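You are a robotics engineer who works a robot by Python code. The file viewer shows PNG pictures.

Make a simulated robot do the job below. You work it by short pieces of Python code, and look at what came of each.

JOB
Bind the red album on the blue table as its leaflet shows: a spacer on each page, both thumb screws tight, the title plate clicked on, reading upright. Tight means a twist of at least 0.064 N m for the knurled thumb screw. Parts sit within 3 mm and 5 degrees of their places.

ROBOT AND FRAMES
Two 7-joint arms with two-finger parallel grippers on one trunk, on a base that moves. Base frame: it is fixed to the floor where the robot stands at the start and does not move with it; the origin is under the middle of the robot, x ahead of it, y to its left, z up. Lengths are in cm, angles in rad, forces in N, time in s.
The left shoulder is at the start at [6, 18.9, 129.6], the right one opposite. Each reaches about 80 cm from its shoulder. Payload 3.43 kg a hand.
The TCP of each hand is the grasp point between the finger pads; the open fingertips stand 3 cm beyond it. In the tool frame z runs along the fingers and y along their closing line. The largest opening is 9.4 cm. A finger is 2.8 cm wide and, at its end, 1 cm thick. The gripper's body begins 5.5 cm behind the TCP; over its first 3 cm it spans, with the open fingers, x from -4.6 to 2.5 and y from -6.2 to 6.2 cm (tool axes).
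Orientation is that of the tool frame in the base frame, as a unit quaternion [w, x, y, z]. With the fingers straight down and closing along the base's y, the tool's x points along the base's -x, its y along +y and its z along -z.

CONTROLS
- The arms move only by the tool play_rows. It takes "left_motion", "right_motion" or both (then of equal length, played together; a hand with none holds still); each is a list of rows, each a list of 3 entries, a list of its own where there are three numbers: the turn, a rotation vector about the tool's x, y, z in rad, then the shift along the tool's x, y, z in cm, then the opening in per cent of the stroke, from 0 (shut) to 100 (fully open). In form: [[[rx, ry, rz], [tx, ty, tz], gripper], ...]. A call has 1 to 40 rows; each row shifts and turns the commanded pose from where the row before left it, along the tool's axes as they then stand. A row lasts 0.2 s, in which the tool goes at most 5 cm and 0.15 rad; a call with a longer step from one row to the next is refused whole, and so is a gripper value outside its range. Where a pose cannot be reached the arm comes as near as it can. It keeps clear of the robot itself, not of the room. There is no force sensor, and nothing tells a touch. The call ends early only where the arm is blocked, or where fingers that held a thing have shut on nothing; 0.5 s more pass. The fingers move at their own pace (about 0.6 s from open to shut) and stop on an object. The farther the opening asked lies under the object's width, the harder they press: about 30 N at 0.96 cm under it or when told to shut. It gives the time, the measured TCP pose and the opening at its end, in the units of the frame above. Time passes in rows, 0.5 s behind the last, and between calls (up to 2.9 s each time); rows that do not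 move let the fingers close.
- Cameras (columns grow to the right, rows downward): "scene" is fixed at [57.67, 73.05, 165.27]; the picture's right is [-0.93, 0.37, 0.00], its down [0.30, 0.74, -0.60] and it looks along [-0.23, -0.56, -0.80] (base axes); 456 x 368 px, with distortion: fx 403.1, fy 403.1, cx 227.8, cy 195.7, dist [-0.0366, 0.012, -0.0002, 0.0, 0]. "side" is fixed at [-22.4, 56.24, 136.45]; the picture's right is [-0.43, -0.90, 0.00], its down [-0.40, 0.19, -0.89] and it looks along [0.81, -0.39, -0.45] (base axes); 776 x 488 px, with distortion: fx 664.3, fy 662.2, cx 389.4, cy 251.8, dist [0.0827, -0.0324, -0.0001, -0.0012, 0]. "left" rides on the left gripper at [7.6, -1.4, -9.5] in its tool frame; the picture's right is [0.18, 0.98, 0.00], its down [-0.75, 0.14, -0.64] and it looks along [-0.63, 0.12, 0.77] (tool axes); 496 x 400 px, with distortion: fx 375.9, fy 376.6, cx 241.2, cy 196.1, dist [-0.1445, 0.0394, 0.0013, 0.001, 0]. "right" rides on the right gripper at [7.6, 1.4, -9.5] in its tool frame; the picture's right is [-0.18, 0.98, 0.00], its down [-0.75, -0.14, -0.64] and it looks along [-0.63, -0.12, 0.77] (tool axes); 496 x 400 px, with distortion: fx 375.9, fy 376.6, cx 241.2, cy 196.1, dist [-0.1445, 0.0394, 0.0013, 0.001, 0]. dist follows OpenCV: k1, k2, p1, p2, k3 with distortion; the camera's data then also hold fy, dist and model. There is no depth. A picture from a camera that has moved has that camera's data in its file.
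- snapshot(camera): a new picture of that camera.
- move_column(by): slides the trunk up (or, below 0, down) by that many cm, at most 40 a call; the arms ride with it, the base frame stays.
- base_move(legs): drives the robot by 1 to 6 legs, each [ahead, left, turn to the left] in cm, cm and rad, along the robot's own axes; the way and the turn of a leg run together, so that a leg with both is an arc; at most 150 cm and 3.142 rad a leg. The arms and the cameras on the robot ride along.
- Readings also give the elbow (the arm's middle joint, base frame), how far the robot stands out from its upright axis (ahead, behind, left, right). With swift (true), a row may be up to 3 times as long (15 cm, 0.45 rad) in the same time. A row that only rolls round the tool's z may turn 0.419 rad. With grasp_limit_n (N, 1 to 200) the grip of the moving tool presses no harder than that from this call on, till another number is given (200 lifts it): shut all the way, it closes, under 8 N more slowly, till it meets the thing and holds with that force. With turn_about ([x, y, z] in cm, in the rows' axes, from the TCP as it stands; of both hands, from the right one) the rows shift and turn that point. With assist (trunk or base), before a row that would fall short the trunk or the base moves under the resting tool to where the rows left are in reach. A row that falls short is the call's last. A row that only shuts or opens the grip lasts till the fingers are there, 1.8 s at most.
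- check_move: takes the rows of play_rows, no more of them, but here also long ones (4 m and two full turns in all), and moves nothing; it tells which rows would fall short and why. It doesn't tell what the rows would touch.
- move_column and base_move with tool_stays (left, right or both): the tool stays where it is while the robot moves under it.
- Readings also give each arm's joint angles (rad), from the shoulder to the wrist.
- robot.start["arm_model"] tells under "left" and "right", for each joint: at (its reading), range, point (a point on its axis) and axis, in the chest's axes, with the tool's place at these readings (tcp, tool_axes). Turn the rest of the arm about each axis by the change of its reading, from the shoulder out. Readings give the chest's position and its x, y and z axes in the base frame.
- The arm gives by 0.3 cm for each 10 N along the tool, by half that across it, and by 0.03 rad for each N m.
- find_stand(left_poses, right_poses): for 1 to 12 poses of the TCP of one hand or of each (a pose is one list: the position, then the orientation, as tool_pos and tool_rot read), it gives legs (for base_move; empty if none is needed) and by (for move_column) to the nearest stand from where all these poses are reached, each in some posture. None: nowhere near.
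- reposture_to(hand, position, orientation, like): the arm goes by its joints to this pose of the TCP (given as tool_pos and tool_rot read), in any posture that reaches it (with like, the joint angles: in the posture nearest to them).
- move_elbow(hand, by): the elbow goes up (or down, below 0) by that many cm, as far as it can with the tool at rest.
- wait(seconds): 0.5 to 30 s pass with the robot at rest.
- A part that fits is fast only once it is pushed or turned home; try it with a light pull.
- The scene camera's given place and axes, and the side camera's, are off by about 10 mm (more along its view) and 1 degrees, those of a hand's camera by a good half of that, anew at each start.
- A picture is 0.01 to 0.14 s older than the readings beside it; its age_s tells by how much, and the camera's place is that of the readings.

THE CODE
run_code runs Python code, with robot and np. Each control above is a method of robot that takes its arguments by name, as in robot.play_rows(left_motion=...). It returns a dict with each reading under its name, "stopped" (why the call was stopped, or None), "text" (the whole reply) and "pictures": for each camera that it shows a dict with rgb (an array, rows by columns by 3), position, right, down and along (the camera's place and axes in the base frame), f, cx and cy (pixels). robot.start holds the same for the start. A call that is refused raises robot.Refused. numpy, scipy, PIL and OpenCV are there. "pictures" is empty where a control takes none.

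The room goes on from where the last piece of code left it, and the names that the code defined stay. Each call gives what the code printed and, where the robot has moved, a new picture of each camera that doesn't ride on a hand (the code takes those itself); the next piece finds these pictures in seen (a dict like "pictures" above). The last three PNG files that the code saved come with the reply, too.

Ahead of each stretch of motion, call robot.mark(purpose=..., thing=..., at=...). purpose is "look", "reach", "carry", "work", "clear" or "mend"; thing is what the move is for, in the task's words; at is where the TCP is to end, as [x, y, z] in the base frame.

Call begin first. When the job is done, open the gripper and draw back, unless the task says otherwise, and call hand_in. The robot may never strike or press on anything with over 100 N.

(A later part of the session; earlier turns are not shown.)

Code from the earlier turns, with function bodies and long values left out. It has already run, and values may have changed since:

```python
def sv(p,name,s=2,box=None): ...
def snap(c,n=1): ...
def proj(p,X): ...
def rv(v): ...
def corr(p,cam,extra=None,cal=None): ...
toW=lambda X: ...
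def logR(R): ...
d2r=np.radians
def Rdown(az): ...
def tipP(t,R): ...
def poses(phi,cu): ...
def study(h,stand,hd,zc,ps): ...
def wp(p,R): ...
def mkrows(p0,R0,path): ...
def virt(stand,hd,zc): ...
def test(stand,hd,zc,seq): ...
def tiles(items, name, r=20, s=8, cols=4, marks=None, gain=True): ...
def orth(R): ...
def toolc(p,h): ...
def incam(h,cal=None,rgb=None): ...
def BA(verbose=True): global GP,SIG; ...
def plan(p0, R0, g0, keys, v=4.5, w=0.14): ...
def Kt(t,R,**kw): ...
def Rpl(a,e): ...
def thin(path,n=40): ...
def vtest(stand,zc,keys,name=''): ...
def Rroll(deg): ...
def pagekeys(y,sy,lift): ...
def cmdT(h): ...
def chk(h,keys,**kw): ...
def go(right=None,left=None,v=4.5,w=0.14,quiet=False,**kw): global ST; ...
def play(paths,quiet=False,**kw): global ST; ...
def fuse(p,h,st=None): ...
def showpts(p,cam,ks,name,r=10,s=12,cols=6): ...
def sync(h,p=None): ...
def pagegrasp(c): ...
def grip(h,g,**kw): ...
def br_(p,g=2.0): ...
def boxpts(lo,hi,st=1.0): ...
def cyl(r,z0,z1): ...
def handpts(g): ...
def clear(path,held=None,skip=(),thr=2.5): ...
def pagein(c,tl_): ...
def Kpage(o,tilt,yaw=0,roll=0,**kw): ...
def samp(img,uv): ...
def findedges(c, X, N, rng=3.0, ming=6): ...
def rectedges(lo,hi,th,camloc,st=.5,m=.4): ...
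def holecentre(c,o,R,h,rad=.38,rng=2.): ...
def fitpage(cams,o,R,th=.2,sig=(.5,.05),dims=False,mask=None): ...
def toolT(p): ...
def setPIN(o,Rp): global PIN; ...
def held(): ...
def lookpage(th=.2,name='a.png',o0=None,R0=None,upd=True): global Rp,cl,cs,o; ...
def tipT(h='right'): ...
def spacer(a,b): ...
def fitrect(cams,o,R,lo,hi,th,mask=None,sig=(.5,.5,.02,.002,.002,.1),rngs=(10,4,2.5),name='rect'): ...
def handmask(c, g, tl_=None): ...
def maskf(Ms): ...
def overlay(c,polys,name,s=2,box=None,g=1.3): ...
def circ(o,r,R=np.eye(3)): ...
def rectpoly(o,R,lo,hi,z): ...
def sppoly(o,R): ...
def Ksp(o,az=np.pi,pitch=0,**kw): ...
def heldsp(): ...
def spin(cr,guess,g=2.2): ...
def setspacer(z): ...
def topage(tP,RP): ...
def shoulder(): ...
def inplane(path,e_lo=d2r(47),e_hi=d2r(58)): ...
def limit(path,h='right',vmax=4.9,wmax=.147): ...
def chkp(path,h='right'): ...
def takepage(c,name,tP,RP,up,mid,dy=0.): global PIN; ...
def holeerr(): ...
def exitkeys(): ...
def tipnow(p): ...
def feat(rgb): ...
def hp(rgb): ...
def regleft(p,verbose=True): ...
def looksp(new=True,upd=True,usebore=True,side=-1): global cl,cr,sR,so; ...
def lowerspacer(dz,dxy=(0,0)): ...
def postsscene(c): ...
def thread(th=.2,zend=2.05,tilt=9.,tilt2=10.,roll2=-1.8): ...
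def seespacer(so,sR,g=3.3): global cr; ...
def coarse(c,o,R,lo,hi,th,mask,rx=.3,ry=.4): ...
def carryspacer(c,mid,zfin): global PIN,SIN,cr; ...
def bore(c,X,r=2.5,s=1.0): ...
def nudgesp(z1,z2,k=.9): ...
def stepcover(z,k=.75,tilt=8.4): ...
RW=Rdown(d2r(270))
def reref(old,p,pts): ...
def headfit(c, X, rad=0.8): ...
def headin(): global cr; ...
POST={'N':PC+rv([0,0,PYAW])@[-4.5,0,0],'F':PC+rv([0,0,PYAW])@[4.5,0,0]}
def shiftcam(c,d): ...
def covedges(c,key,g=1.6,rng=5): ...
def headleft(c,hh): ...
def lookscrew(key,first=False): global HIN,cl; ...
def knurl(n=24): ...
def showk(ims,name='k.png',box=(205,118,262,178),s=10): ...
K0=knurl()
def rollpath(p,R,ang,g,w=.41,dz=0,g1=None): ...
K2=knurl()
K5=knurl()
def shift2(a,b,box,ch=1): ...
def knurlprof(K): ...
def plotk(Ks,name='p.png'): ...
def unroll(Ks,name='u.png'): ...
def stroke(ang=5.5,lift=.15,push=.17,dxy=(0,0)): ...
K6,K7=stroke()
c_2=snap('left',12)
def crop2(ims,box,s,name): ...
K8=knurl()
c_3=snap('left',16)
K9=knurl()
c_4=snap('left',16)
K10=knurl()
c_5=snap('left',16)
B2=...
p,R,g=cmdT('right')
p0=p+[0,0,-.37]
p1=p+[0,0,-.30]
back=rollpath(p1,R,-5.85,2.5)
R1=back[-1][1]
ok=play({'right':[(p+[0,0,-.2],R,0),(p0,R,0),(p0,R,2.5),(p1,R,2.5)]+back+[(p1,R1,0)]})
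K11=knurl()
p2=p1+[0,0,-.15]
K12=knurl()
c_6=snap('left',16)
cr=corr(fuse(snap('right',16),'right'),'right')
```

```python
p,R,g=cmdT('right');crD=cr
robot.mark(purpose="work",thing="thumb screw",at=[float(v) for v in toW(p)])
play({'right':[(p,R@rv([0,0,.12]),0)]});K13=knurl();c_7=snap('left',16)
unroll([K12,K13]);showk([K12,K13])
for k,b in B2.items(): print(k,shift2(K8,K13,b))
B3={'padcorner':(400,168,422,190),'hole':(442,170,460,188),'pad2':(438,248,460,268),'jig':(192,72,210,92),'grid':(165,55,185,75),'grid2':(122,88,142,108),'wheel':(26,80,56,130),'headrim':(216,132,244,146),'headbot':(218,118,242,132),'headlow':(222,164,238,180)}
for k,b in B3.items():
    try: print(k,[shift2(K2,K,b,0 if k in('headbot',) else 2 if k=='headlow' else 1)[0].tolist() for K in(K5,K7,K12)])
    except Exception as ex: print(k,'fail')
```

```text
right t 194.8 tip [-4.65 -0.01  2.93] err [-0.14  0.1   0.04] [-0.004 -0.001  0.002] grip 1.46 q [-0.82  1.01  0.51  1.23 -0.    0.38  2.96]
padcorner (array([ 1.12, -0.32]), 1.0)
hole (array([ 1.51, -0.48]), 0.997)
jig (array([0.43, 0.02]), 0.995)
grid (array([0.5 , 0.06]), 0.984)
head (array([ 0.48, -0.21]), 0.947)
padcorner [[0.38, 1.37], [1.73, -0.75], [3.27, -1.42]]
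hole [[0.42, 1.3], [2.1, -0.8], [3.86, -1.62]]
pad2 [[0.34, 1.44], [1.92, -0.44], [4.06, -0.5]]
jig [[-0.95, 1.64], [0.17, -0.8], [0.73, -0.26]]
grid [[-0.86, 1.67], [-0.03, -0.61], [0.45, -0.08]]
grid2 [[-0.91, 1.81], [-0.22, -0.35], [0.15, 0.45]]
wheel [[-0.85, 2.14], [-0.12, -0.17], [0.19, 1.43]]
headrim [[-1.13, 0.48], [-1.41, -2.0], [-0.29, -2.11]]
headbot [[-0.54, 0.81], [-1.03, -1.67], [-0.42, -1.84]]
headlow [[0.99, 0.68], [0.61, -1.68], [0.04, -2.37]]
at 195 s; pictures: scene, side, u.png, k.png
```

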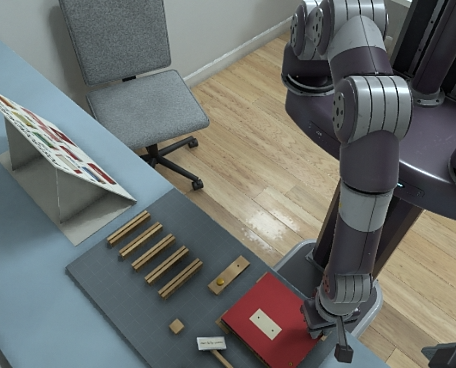

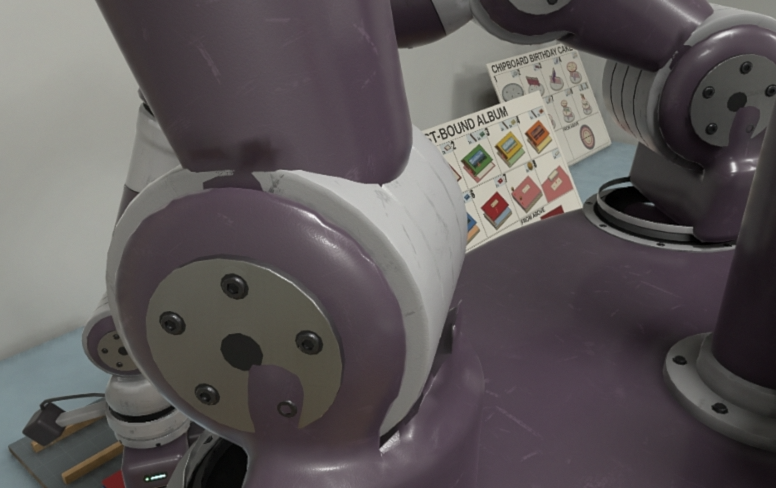

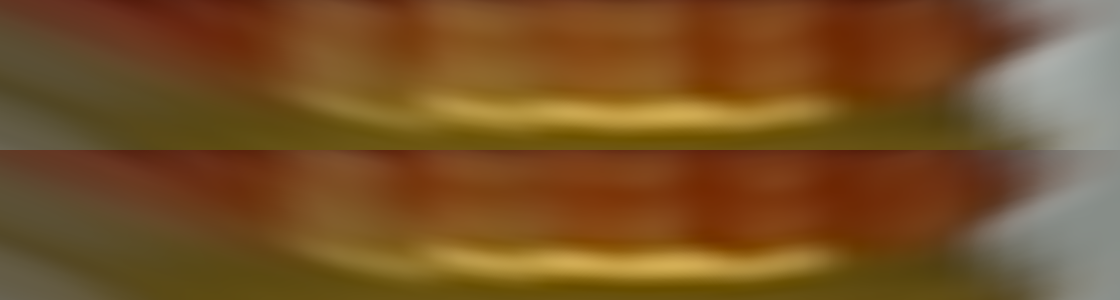

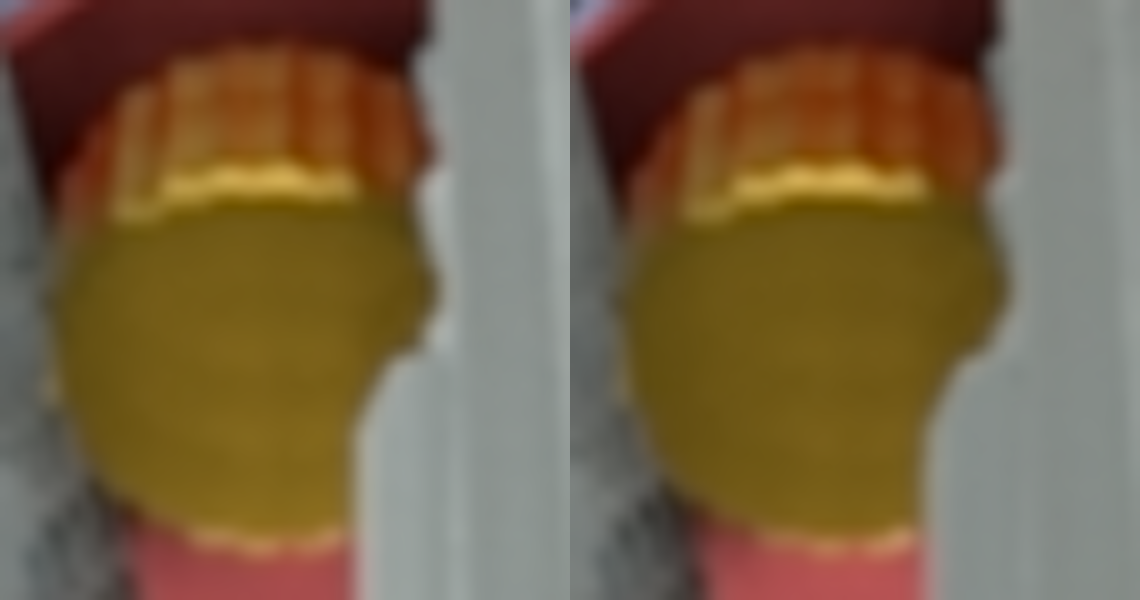

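```python
K14,K15=stroke(5.85,.15,.15,(.02,0))
c_8=snap('left',16);cr=corr(fuse(snap('right',16),'right'),'right');print(tipnow(cr))
unroll([K13,K14,K15]);crop2([K13,K14,K15],(190,95,270,185),6,'k.png');crop2([c_7['rgb'],c_8['rgb']],(145,40,330,200),4,'l.png')
for k,b in B2.items(): print(k,shift2(K13,K15,b))
```

```text
right t 200.2 tip [-4.63  0.06  3.09] err [-0.15  0.16  0.05] [-0.002 -0.002 -0.002] grip 1.47 q [-0.82  1.    0.52  1.23 -0.    0.39 -2.89]
right t 204.0 tip [-4.62  0.08  2.84] err [-0.12  0.18 -0.05] [-0.001  0.004  0.002] grip 1.52 q [-0.82  1.    0.54  1.21  0.01  0.39  2.95]
[-4.587  0.013  2.868]
padcorner (array([1.83, 2.22]), 1.0)
hole (array([1.88, 2.29]), 0.998)
jig (array([-2.04,  1.86]), 0.994)
grid (array([-1.5 ,  1.99]), 0.981)
head (array([-0.24,  1.44]), 0.97)
at 204 s; pictures: scene, side, u.png, k.png, l.png
```

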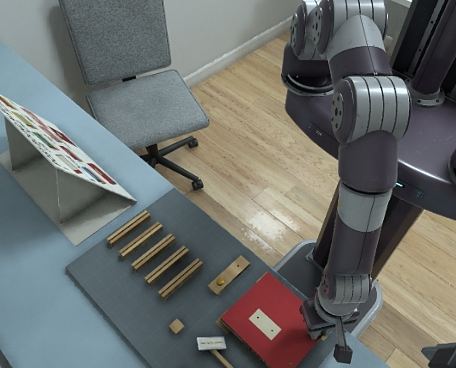

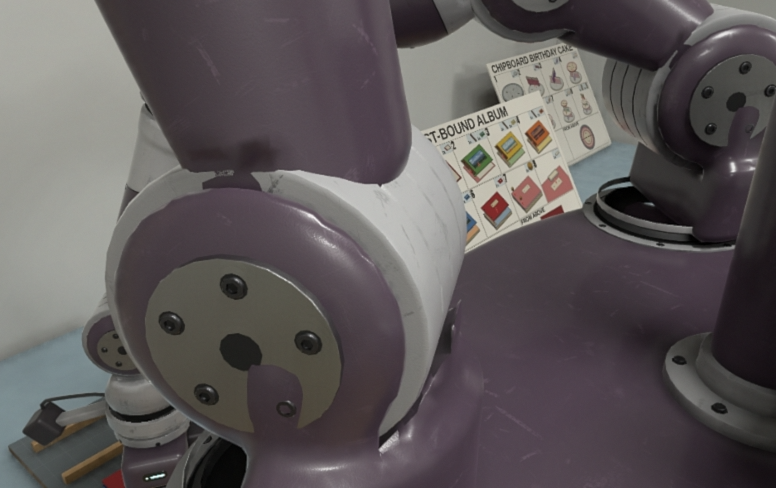

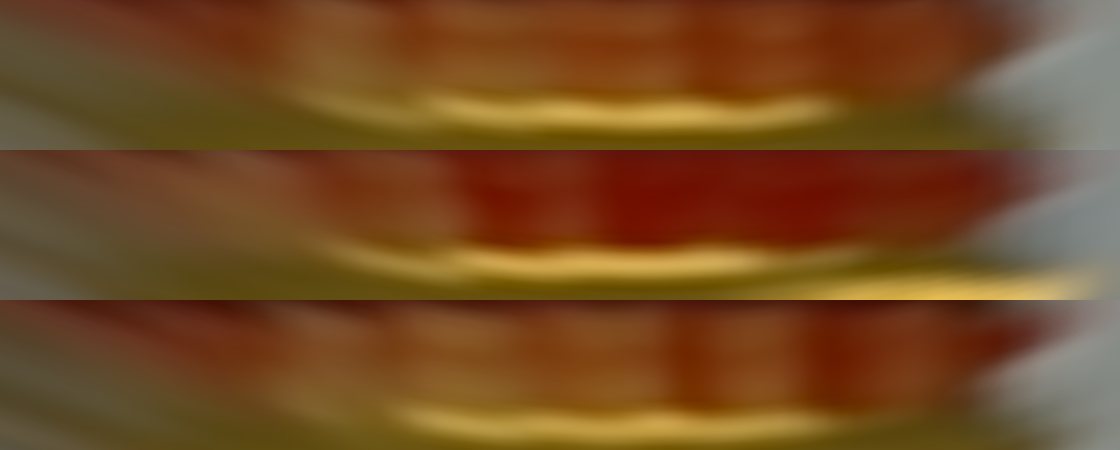

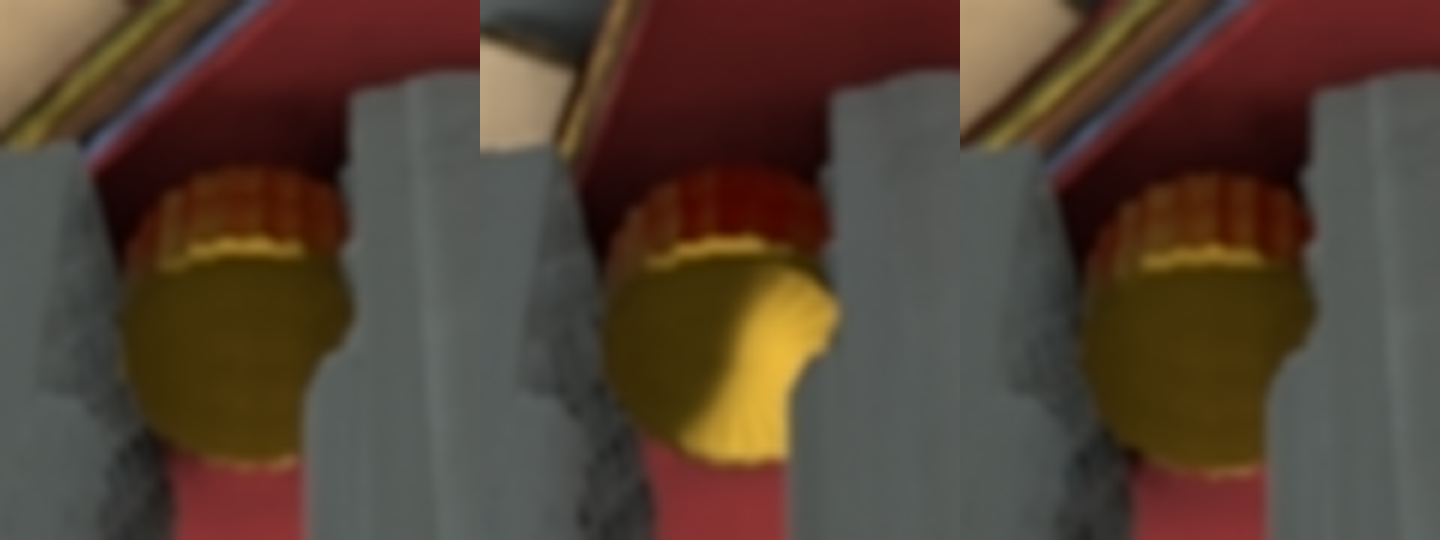

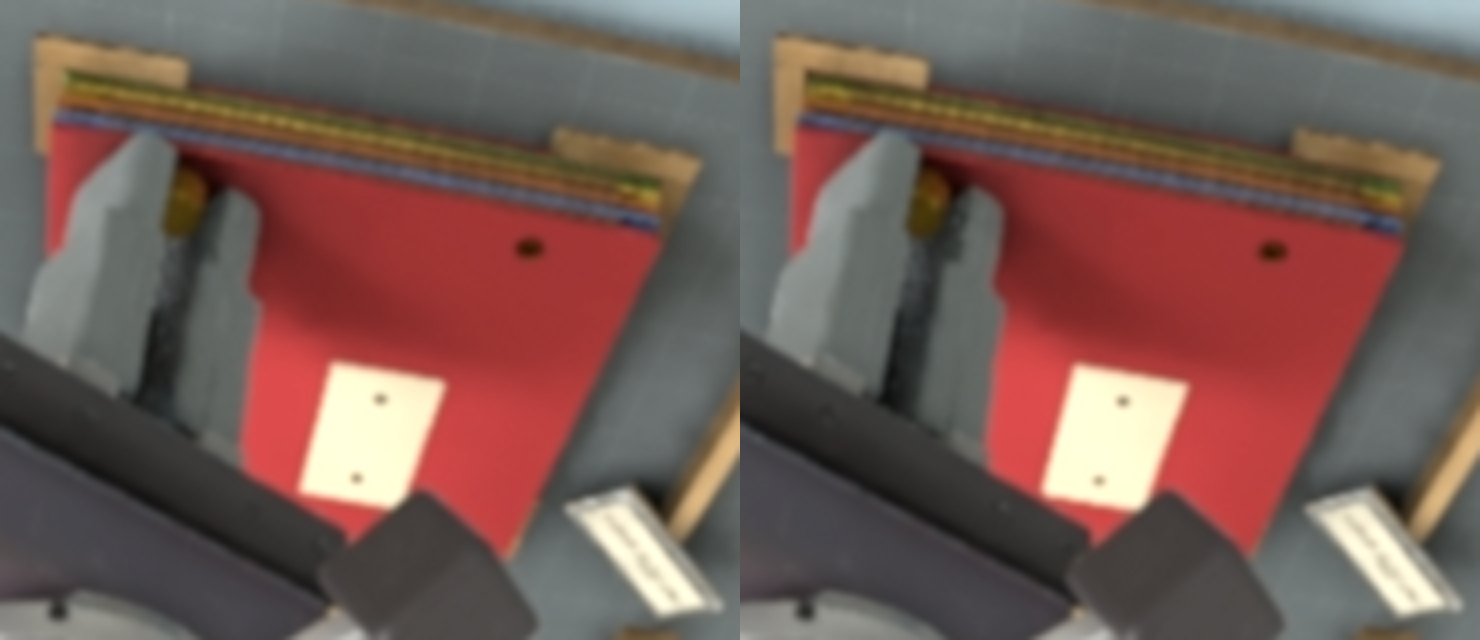

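```python
p,R,g=cmdT('right');p1=p+[0,0,.13]
robot.mark(purpose="reach",thing="thumb screw",at=[float(v) for v in toW(p1)])
back=rollpath(p1,R,-.785,2.4);R1=back[-1][1]
ok=play({'right':[(p,R,2.4),(p1,R,2.4)]+back+[(p1,R1,0)]},grasp_limit_n=22)
K16=knurl();c_9=snap('left',16);p2=p1+[0,0,-.1]
robot.mark(purpose="work",thing="thumb screw",at=[float(v) for v in toW(p2)])
if ok: play({'right':[(p2,R1,0)]+rollpath(p2,R1,.655,0,w=.22)})
K17=knurl();c_10=snap('left',16);cr=corr(fuse(snap('right',16),'right'),'right');print(tipnow(cr))
unroll([K15,K16,K17]);crop2([K15,K16,K17],(190,95,270,185),6,'k.png');crop2([c_9['rgb'],c_10['rgb']],(145,40,330,200),4,'l.png')
```

```text
right t 206.9 tip [-4.49  0.02  2.82] err [-0.    0.12 -0.2 ] [-0.002 -0.001  0.001] grip 1.49 q [-0.82  1.    0.54  1.21 -0.    0.39  2.18]
right t 208.6 tip [-4.64 -0.04  2.96] err [-0.16  0.04  0.04] [ 0.003 -0.003  0.004] grip 1.5 q [-0.82  1.    0.55  1.21  0.    0.38  2.83]
[-4.59  -0.003  2.99 ]
at 209 s; pictures: scene, side, u.png, k.png, l.png
```

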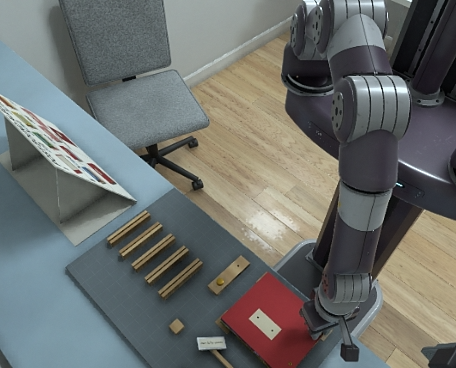

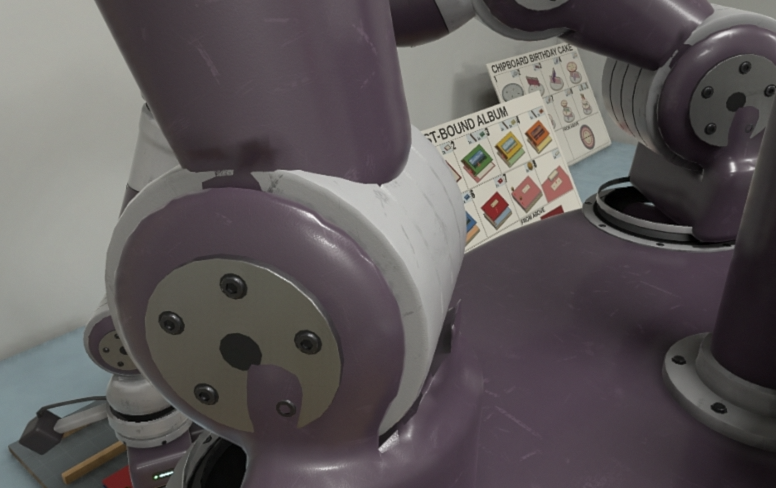

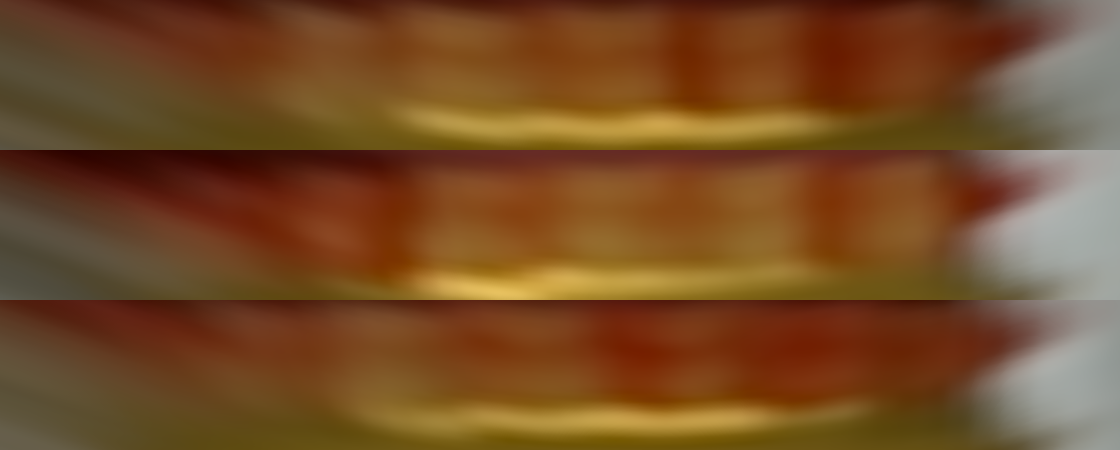

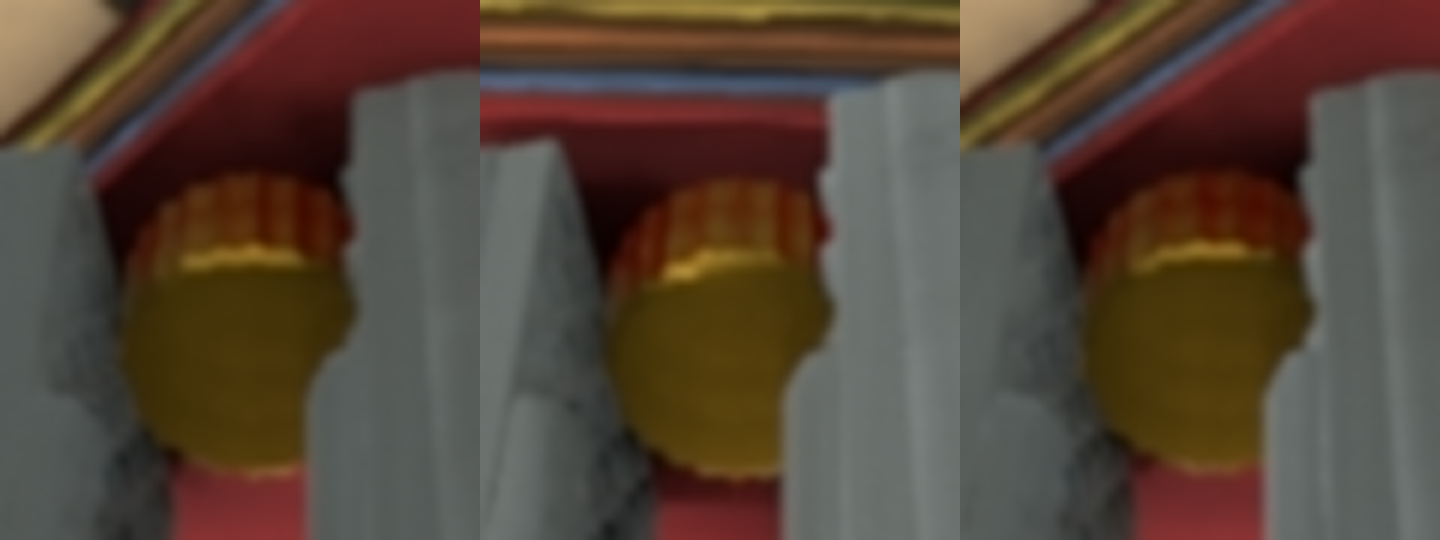

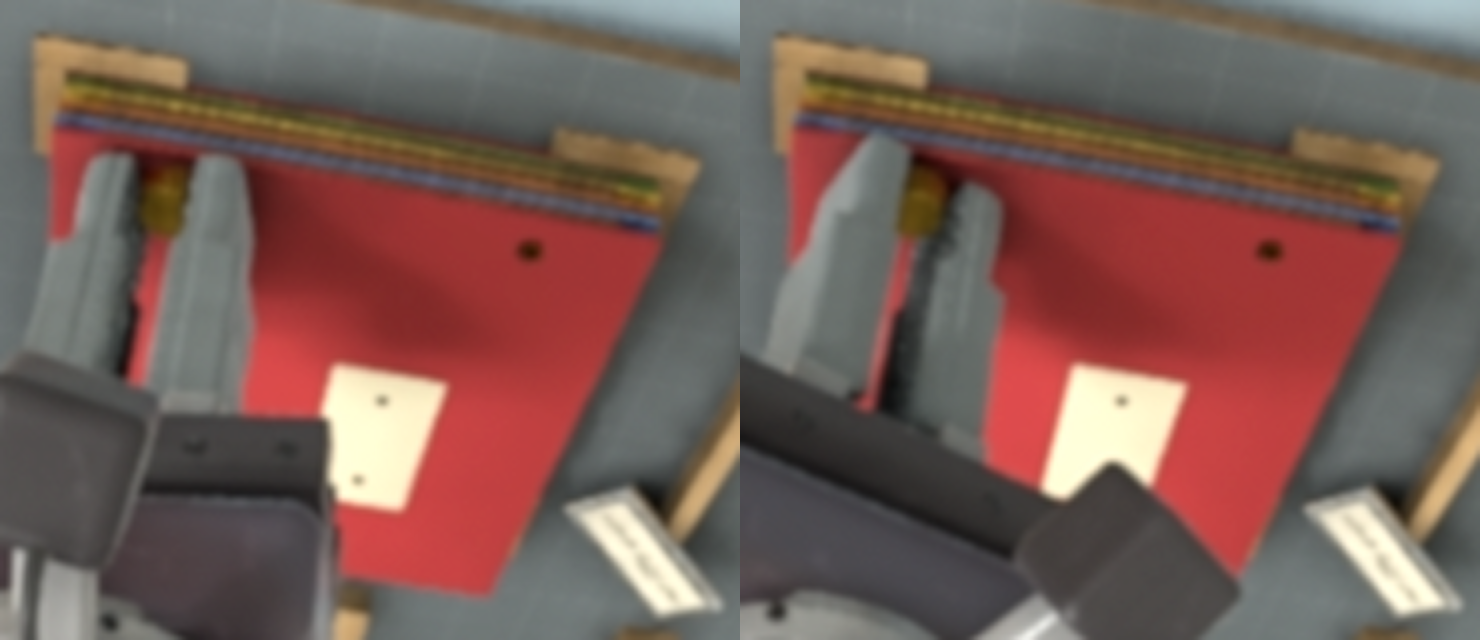

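```python
t,R=tipT();SF=np.array([1.53,-22.66,0])
az0=np.arctan2(R[1,0],R[0,0]);print(np.degrees(az0))
keys=[Kt(t+[0,0,2.5],Rdown(az0+.25),g=3.0,v=1.3),
      Kt([-1.5,-11,7.0],Rdown(d2r(175)),v=3,w=.28),
      Kt([SF[0],SF[1],5.8],Rdown(d2r(268)),v=3,w=.28),
      Kt([SF[0],SF[1],3.2],RW,v=1.3)]
p,_,_=cmdT('right');path=[(p,R,3.0)]+plan(p,R,3.0,keys)
print(len(path),robot.check_move(right_motion=mkrows(p,R,path))['text'])
print([np.round(a+3*b[:,2],1).tolist() for a,b,c in path])
```

```text
64.30815154803437
19 every row is in reach
[[-4.5, -0.1, 2.9], [-4.5, -0.1, 3.3], [-4.5, -0.1, 4.4], [-4.3, -0.7, 5.3], [-3.9, -2.2, 5.7], [-3.4, -3.9, 6.0], [-3.0, -5.7, 6.2], [-2.5, -7.4, 6.5], [-2.0, -9.1, 6.7], [-1.5, -10.9, 6.9], [-1.0, -12.8, 6.8], [-0.5, -14.7, 6.6], [-0.0, -16.6, 6.4], [0.5, -18.6, 6.2], [1.0, -20.5, 6.0], [1.4, -22.0, 5.6], [1.5, -22.6, 4.7], [1.5, -22.7, 3.6], [1.5, -22.7, 3.2]]
at 209 s; pictures: scene, side
```

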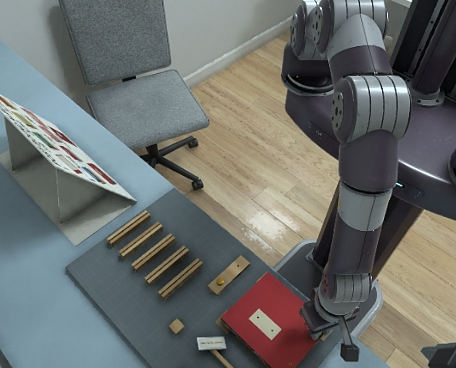

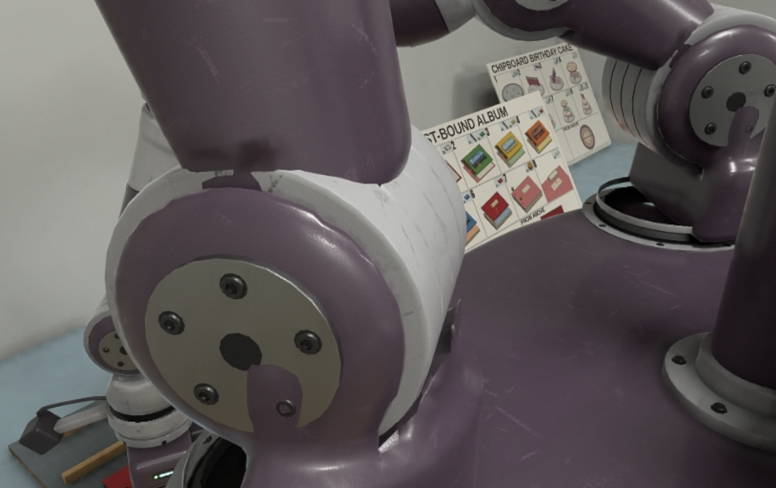

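```python
robot.mark(purpose="reach",thing="second thumb screw",at=[float(v) for v in toW([SF[0],SF[1],4.46])])
play({'right':path},swift=True,grasp_limit_n=16)
cr=corr(fuse(snap('right',12),'right'),'right');h,r_=headfit(cr,[SF[0],SF[1],2.02]);tn=tipnow(cr);print('head',h,r_,'tip',tn)
overlay(cr,[circ(h,.8),circ(h-[0,0,.8],.8)],'r.png',4,(130,30,350,190))
cl=regleft(fuse(snap('left',16),'left'));u=proj(cl,toW(POST['N']+[0,0,3]))[0].astype(int)
overlay(cl,[circ(POST['N']+[0,0,3.55],.8),circ(POST['N']+[0,0,2.73],.8),circ(POST['F']+[0,0,2.64],.28)],'l.png',6,(145,40,330,200))
```

```text
right t 213.1 tip [  1.6  -22.52   3.05] err [ 0.07  0.13 -0.15] [ 0.003 -0.001  0.001] grip 2.95 q [-0.24  0.84  0.69  1.42  0.    0.2  -1.34]
head [  1.598 -22.636   2.02 ] 0.7977977574855452 tip [  1.582 -22.573   3.089]
reg 10 shift [ 0.18 -0.16] rms 0.12
at 213 s; pictures: scene, side, r.png, l.png
```

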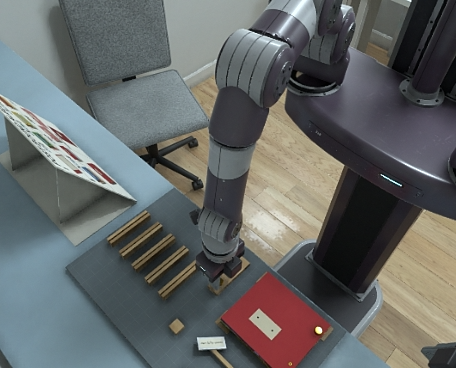

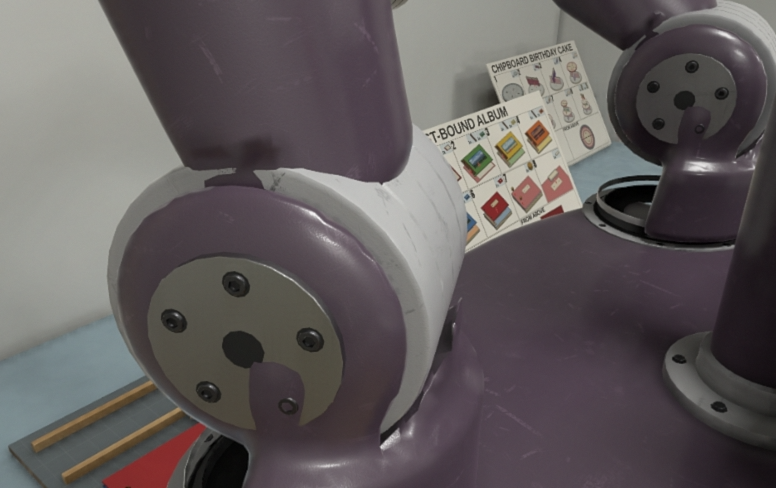

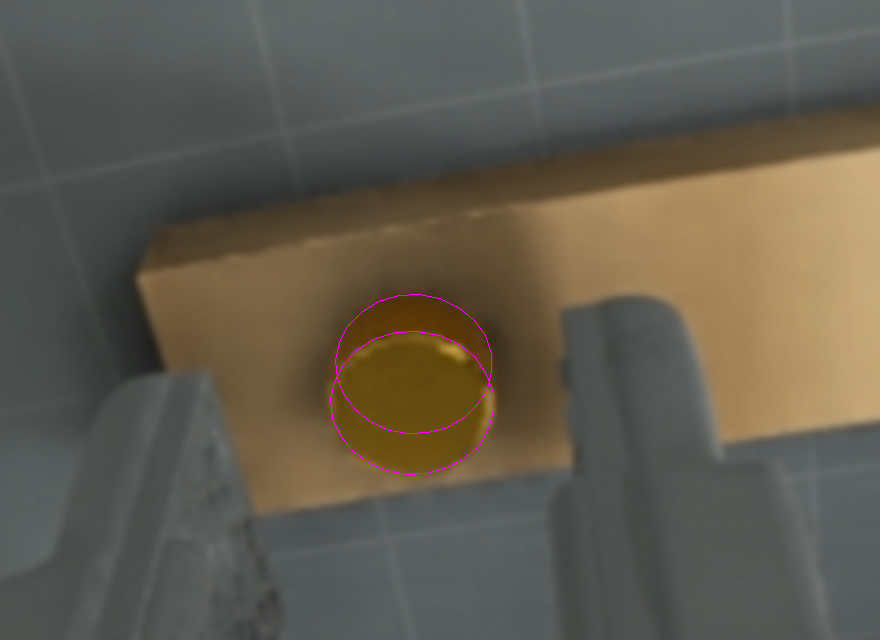

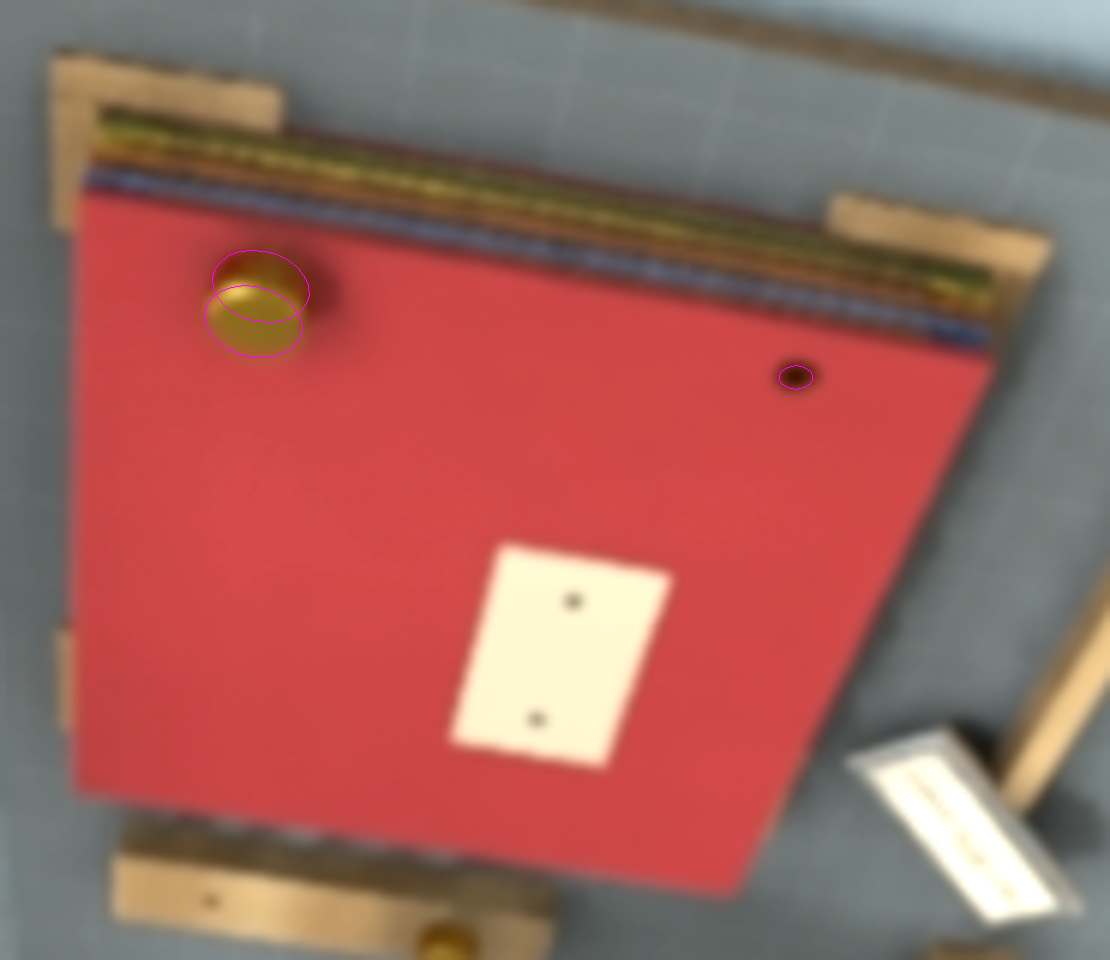

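```python
tg=np.array([1.55,-22.70,1.5])
go(right=[Kt(tg,RW,v=.8,g=2.6)])
grip('right',0)
HIN=headin();print(tipnow(cr));KS=knurl();showk([K0,KS])
```

```text
right t 214.3 tip [  1.55 -22.68   1.47] err [ 0.01  0.02 -0.03] [0.002 0.001 0.001] grip 2.69 q [-0.24  0.89  0.69  1.38  0.    0.18 -1.34]
right t 215.4 tip [  1.52 -22.69   1.39] err [-0.02 -0.   -0.11] [ 0.004  0.001 -0.002] grip 1.5 q [-0.24  0.89  0.69  1.38  0.01  0.18 -1.34]
head in tool [ 0.063 -0.066  2.42 ] 0.7532748963208414
[  1.54  -22.693   1.406]
at 215 s; pictures: scene, side, k.png
```

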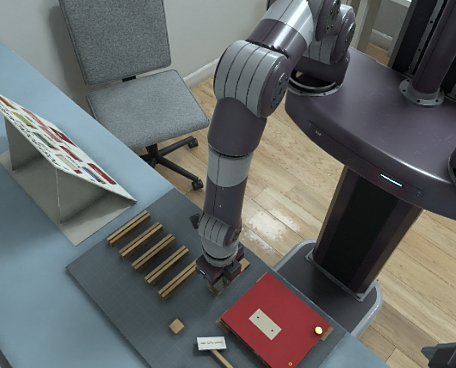

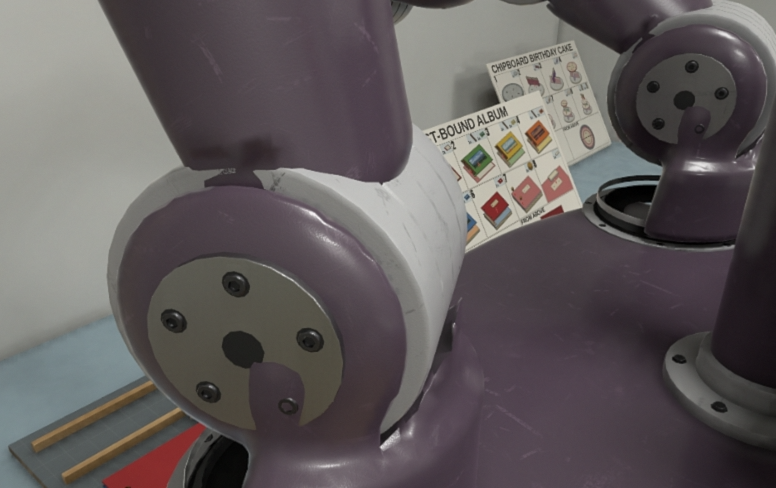

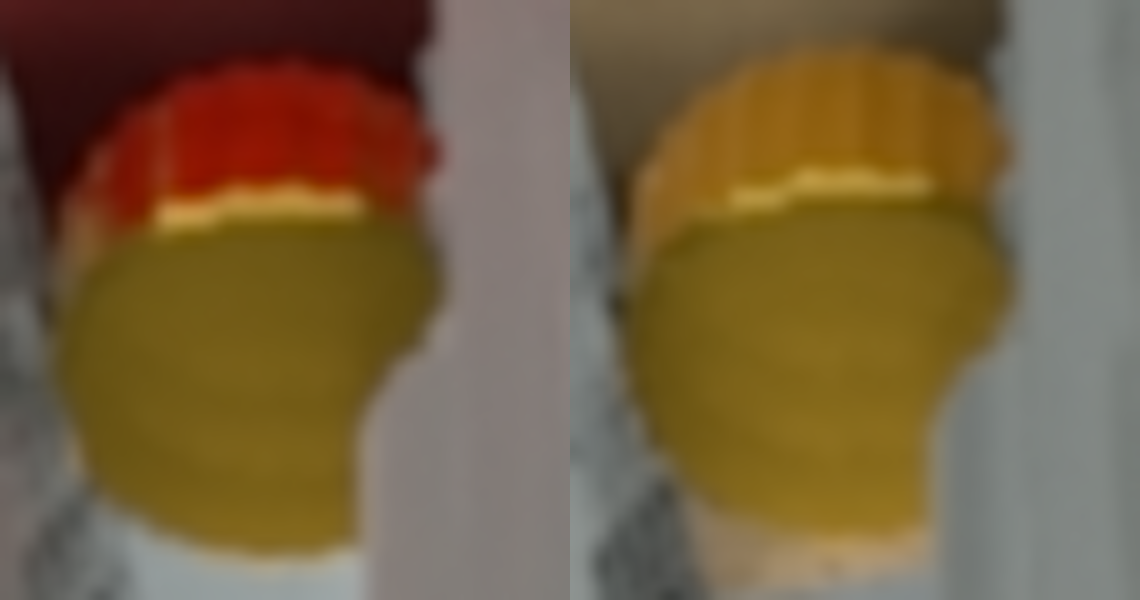

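```python
HZ=2.44;t,R=tipT();PF=POST['F']+[.02,.03,0]
robot.mark(purpose="carry",thing="second thumb screw",at=[float(v) for v in toW(PF+[0,0,6.1])])
keys=[Kt(t+[0,0,1.3],R,v=.7),Kt(t+[.2,1.5,4.6],R,v=2),Kt(PF+[-.2,-2,6.6],R,v=3.5),Kt(PF+[0,0,5.6],R,v=1.2)]
go(right=keys)
e=lookscrew('F',True)
```

```text
right t 218.5 tip [4.41 0.04 5.4 ] err [-0.08  0.05 -0.2 ] [ 0.002  0.001 -0.002] grip 1.5 q [-0.69  1.14  0.38  0.98  0.    0.64 -0.89]
head in tool [ 0.054 -0.055  2.44 ] 0.7667282608531092
reg 6 shift [-0.05  0.12] rms 0.18
bore [-0.03  -0.018  0.   ] edge off [-0.018 -0.065]
right says [0.03  0.018] left says [ 0.108 -0.039  0.   ]
head from post [-0.038 -0.027  6.046] tilt [0.001 0.002 0.   ]
at 218 s; pictures: scene, side, r.png, l.png
```

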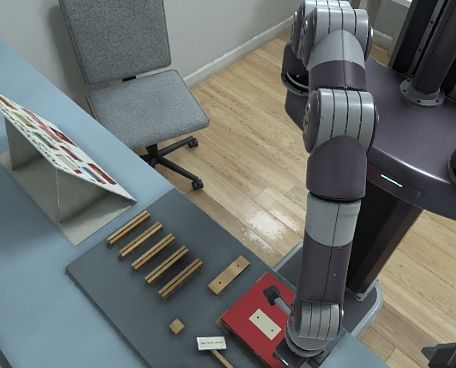

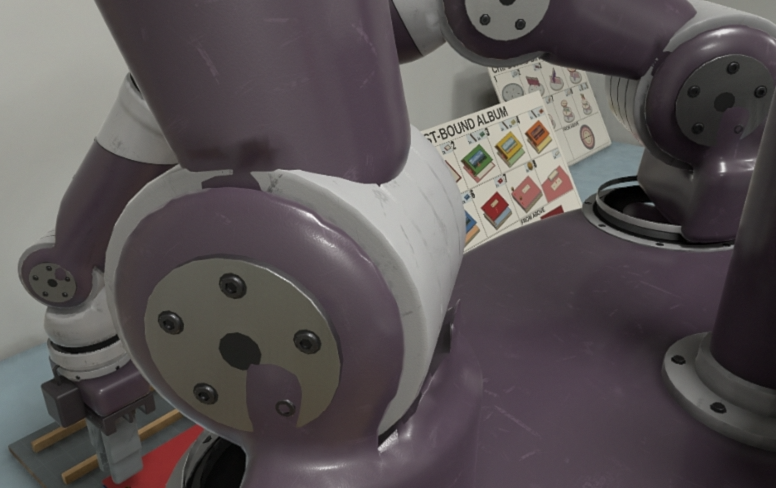

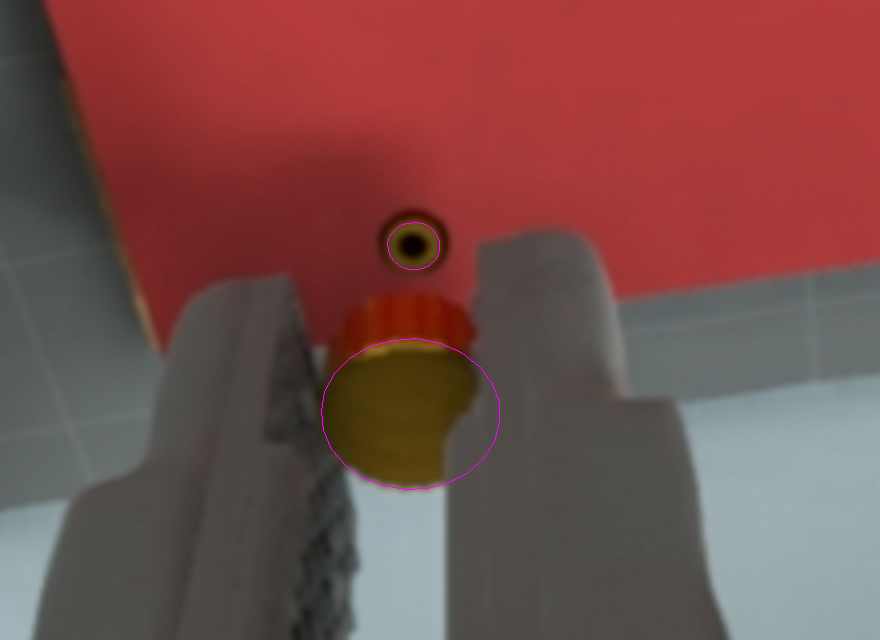

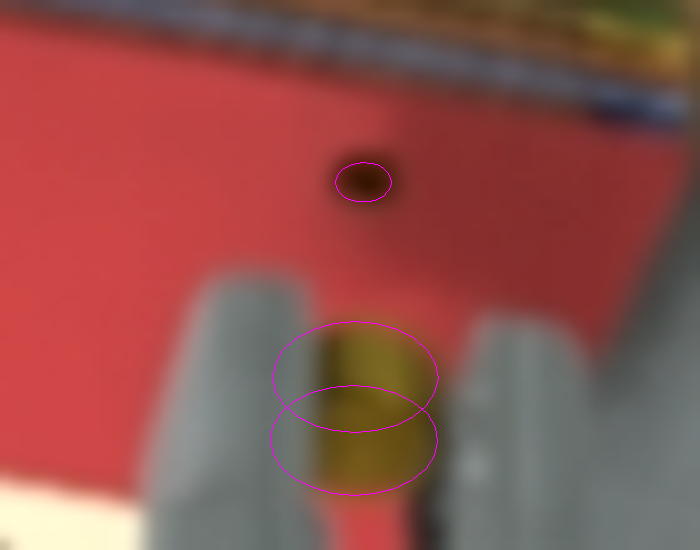

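```python
t,R=tipT()
go(right=[Kt(t+[.01,.02,-1.92],R,v=.8)])
e=lookscrew('F')
```

```text
right t 219.8 tip [4.41 0.18 3.61] err [-0.1   0.17 -0.07] [ 0.002  0.001 -0.002] grip 1.5 q [-0.69  1.24  0.29  1.    0.    0.62 -0.89]
head in tool [ 0.088 -0.061  2.44 ] 0.7674715457950505
reg 7 shift [-0.    0.04] rms 0.2
right says [-0.057 -0.149] left says [ 0.055 -0.091  0.   ]
head from post [-0.011 -0.001  4.103] tilt [0.002 0.001 0.   ]
at 220 s; pictures: scene, side, r.png, l.png
```

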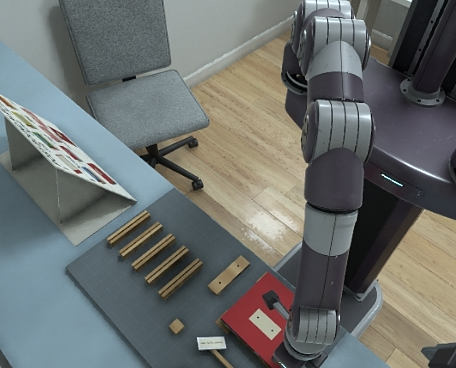

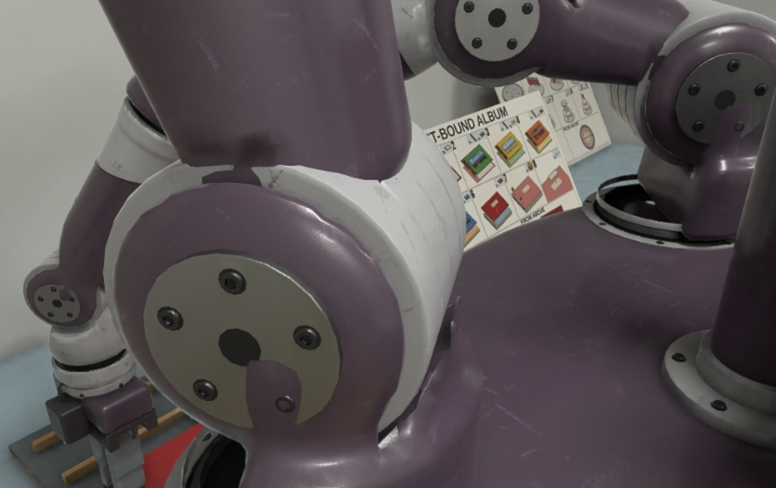

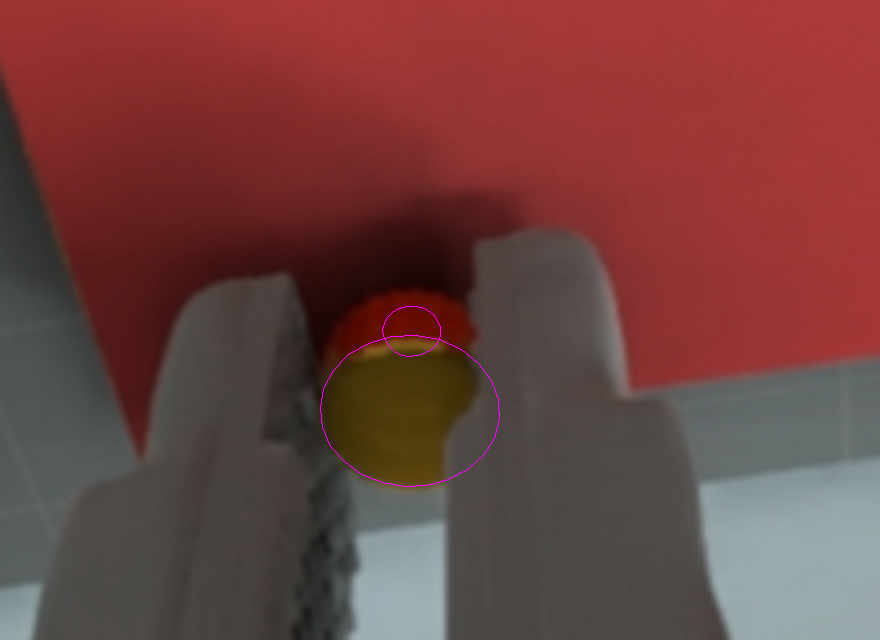

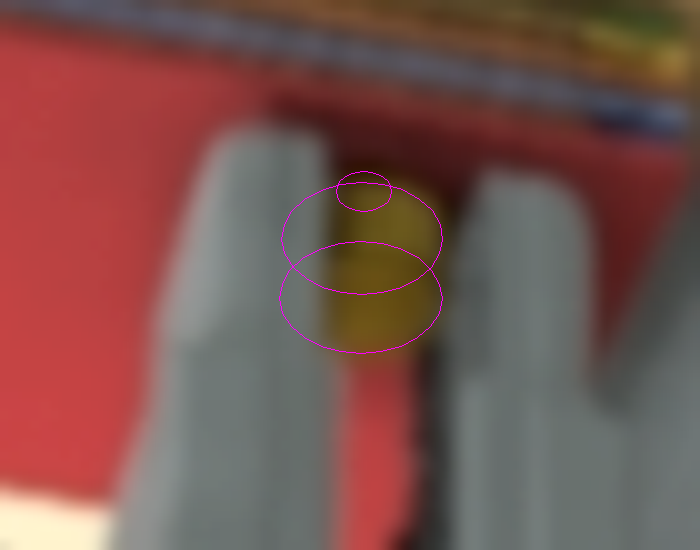

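```python
t,R=tipT()
go(right=[Kt(t+[0,0,-.62],R,n=3)])
e=lookscrew('F');F0=knurl()
```

```text
right t 221.1 tip [4.47 0.05 3.28] err [-0.03  0.04  0.22] [ 0.003 -0.001 -0.002] grip 1.5 q [-0.69  1.25  0.29  0.99  0.    0.61 -0.89]
head in tool [ 0.084 -0.056  2.44 ] 0.7753258254551108
reg 5 shift [0.23 0.02] rms 0.18
right says [-0.041 -0.056] left says [0.086 0.021 0.   ]
head from post [0.009 0.015 3.776] tilt [ 0.002 -0.    -0.   ]
at 221 s; pictures: scene, side, r.png, l.png
```

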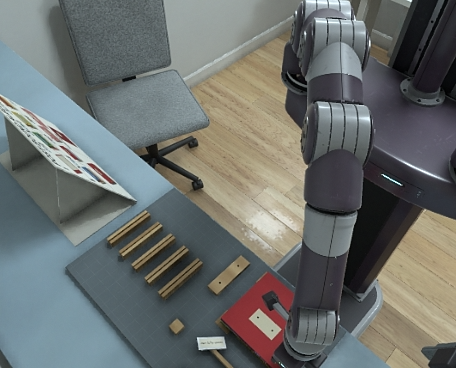

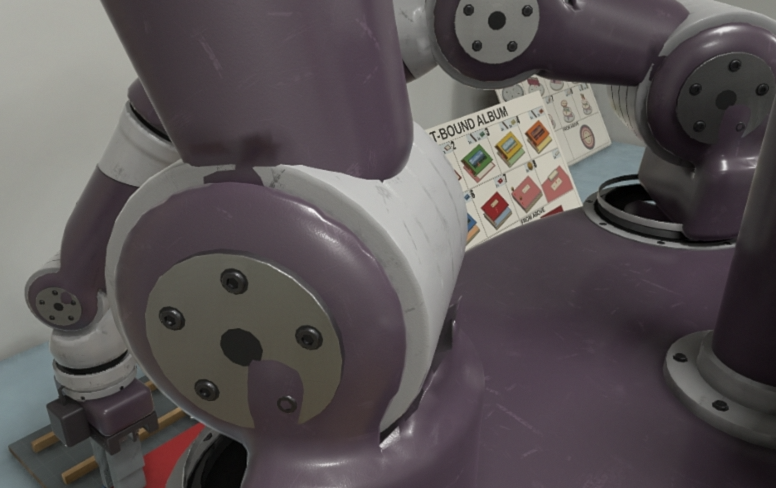

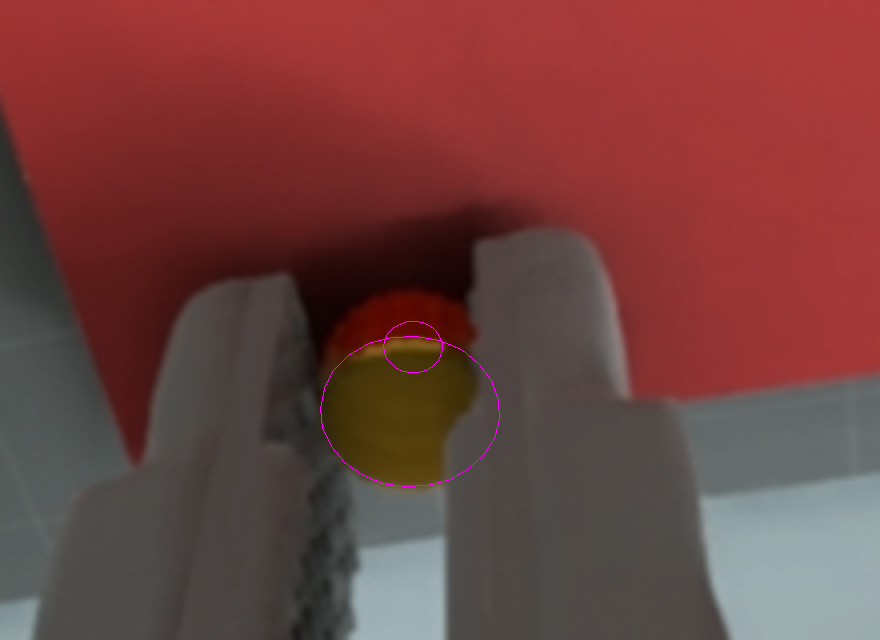

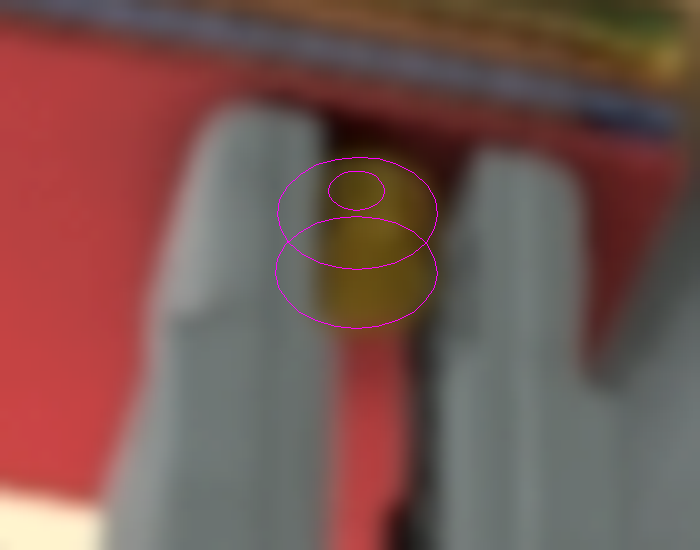

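```python
p,R,g=cmdT('right');off=np.array([.07,0,0]);AX=p+R@off
path=[(AX-Ri@off,Ri,0) for _,Ri,_ in rollpath(p,R,3.83,0)]
print(robot.check_move(right_motion=mkrows(p,R,path))['text'])
robot.mark(purpose="work",thing="second thumb screw",at=[float(v) for v in toW(AX)])
play({'right':path},swift=True)
F1=knurl();cr=corr(fuse(snap('right',8),'right'),'right');sv(cr['rgb'],'r.png',2);d_1=snap('left',16);sv(d_1['rgb'],'l.png',2);print(tipnow(cr));showk([F0,F1])
```

```text
every row is in reach
right t 223.8 tip [4.36 0.03 3.1 ] err [-0.12  0.15  0.04] [-0.001 -0.006 -0.   ] grip 1.5 q [-0.69  1.23  0.32  0.98 -0.01  0.61  2.95]
[4.413 0.024 3.125]
at 224 s; pictures: scene, side, r.png, l.png, k.png
```

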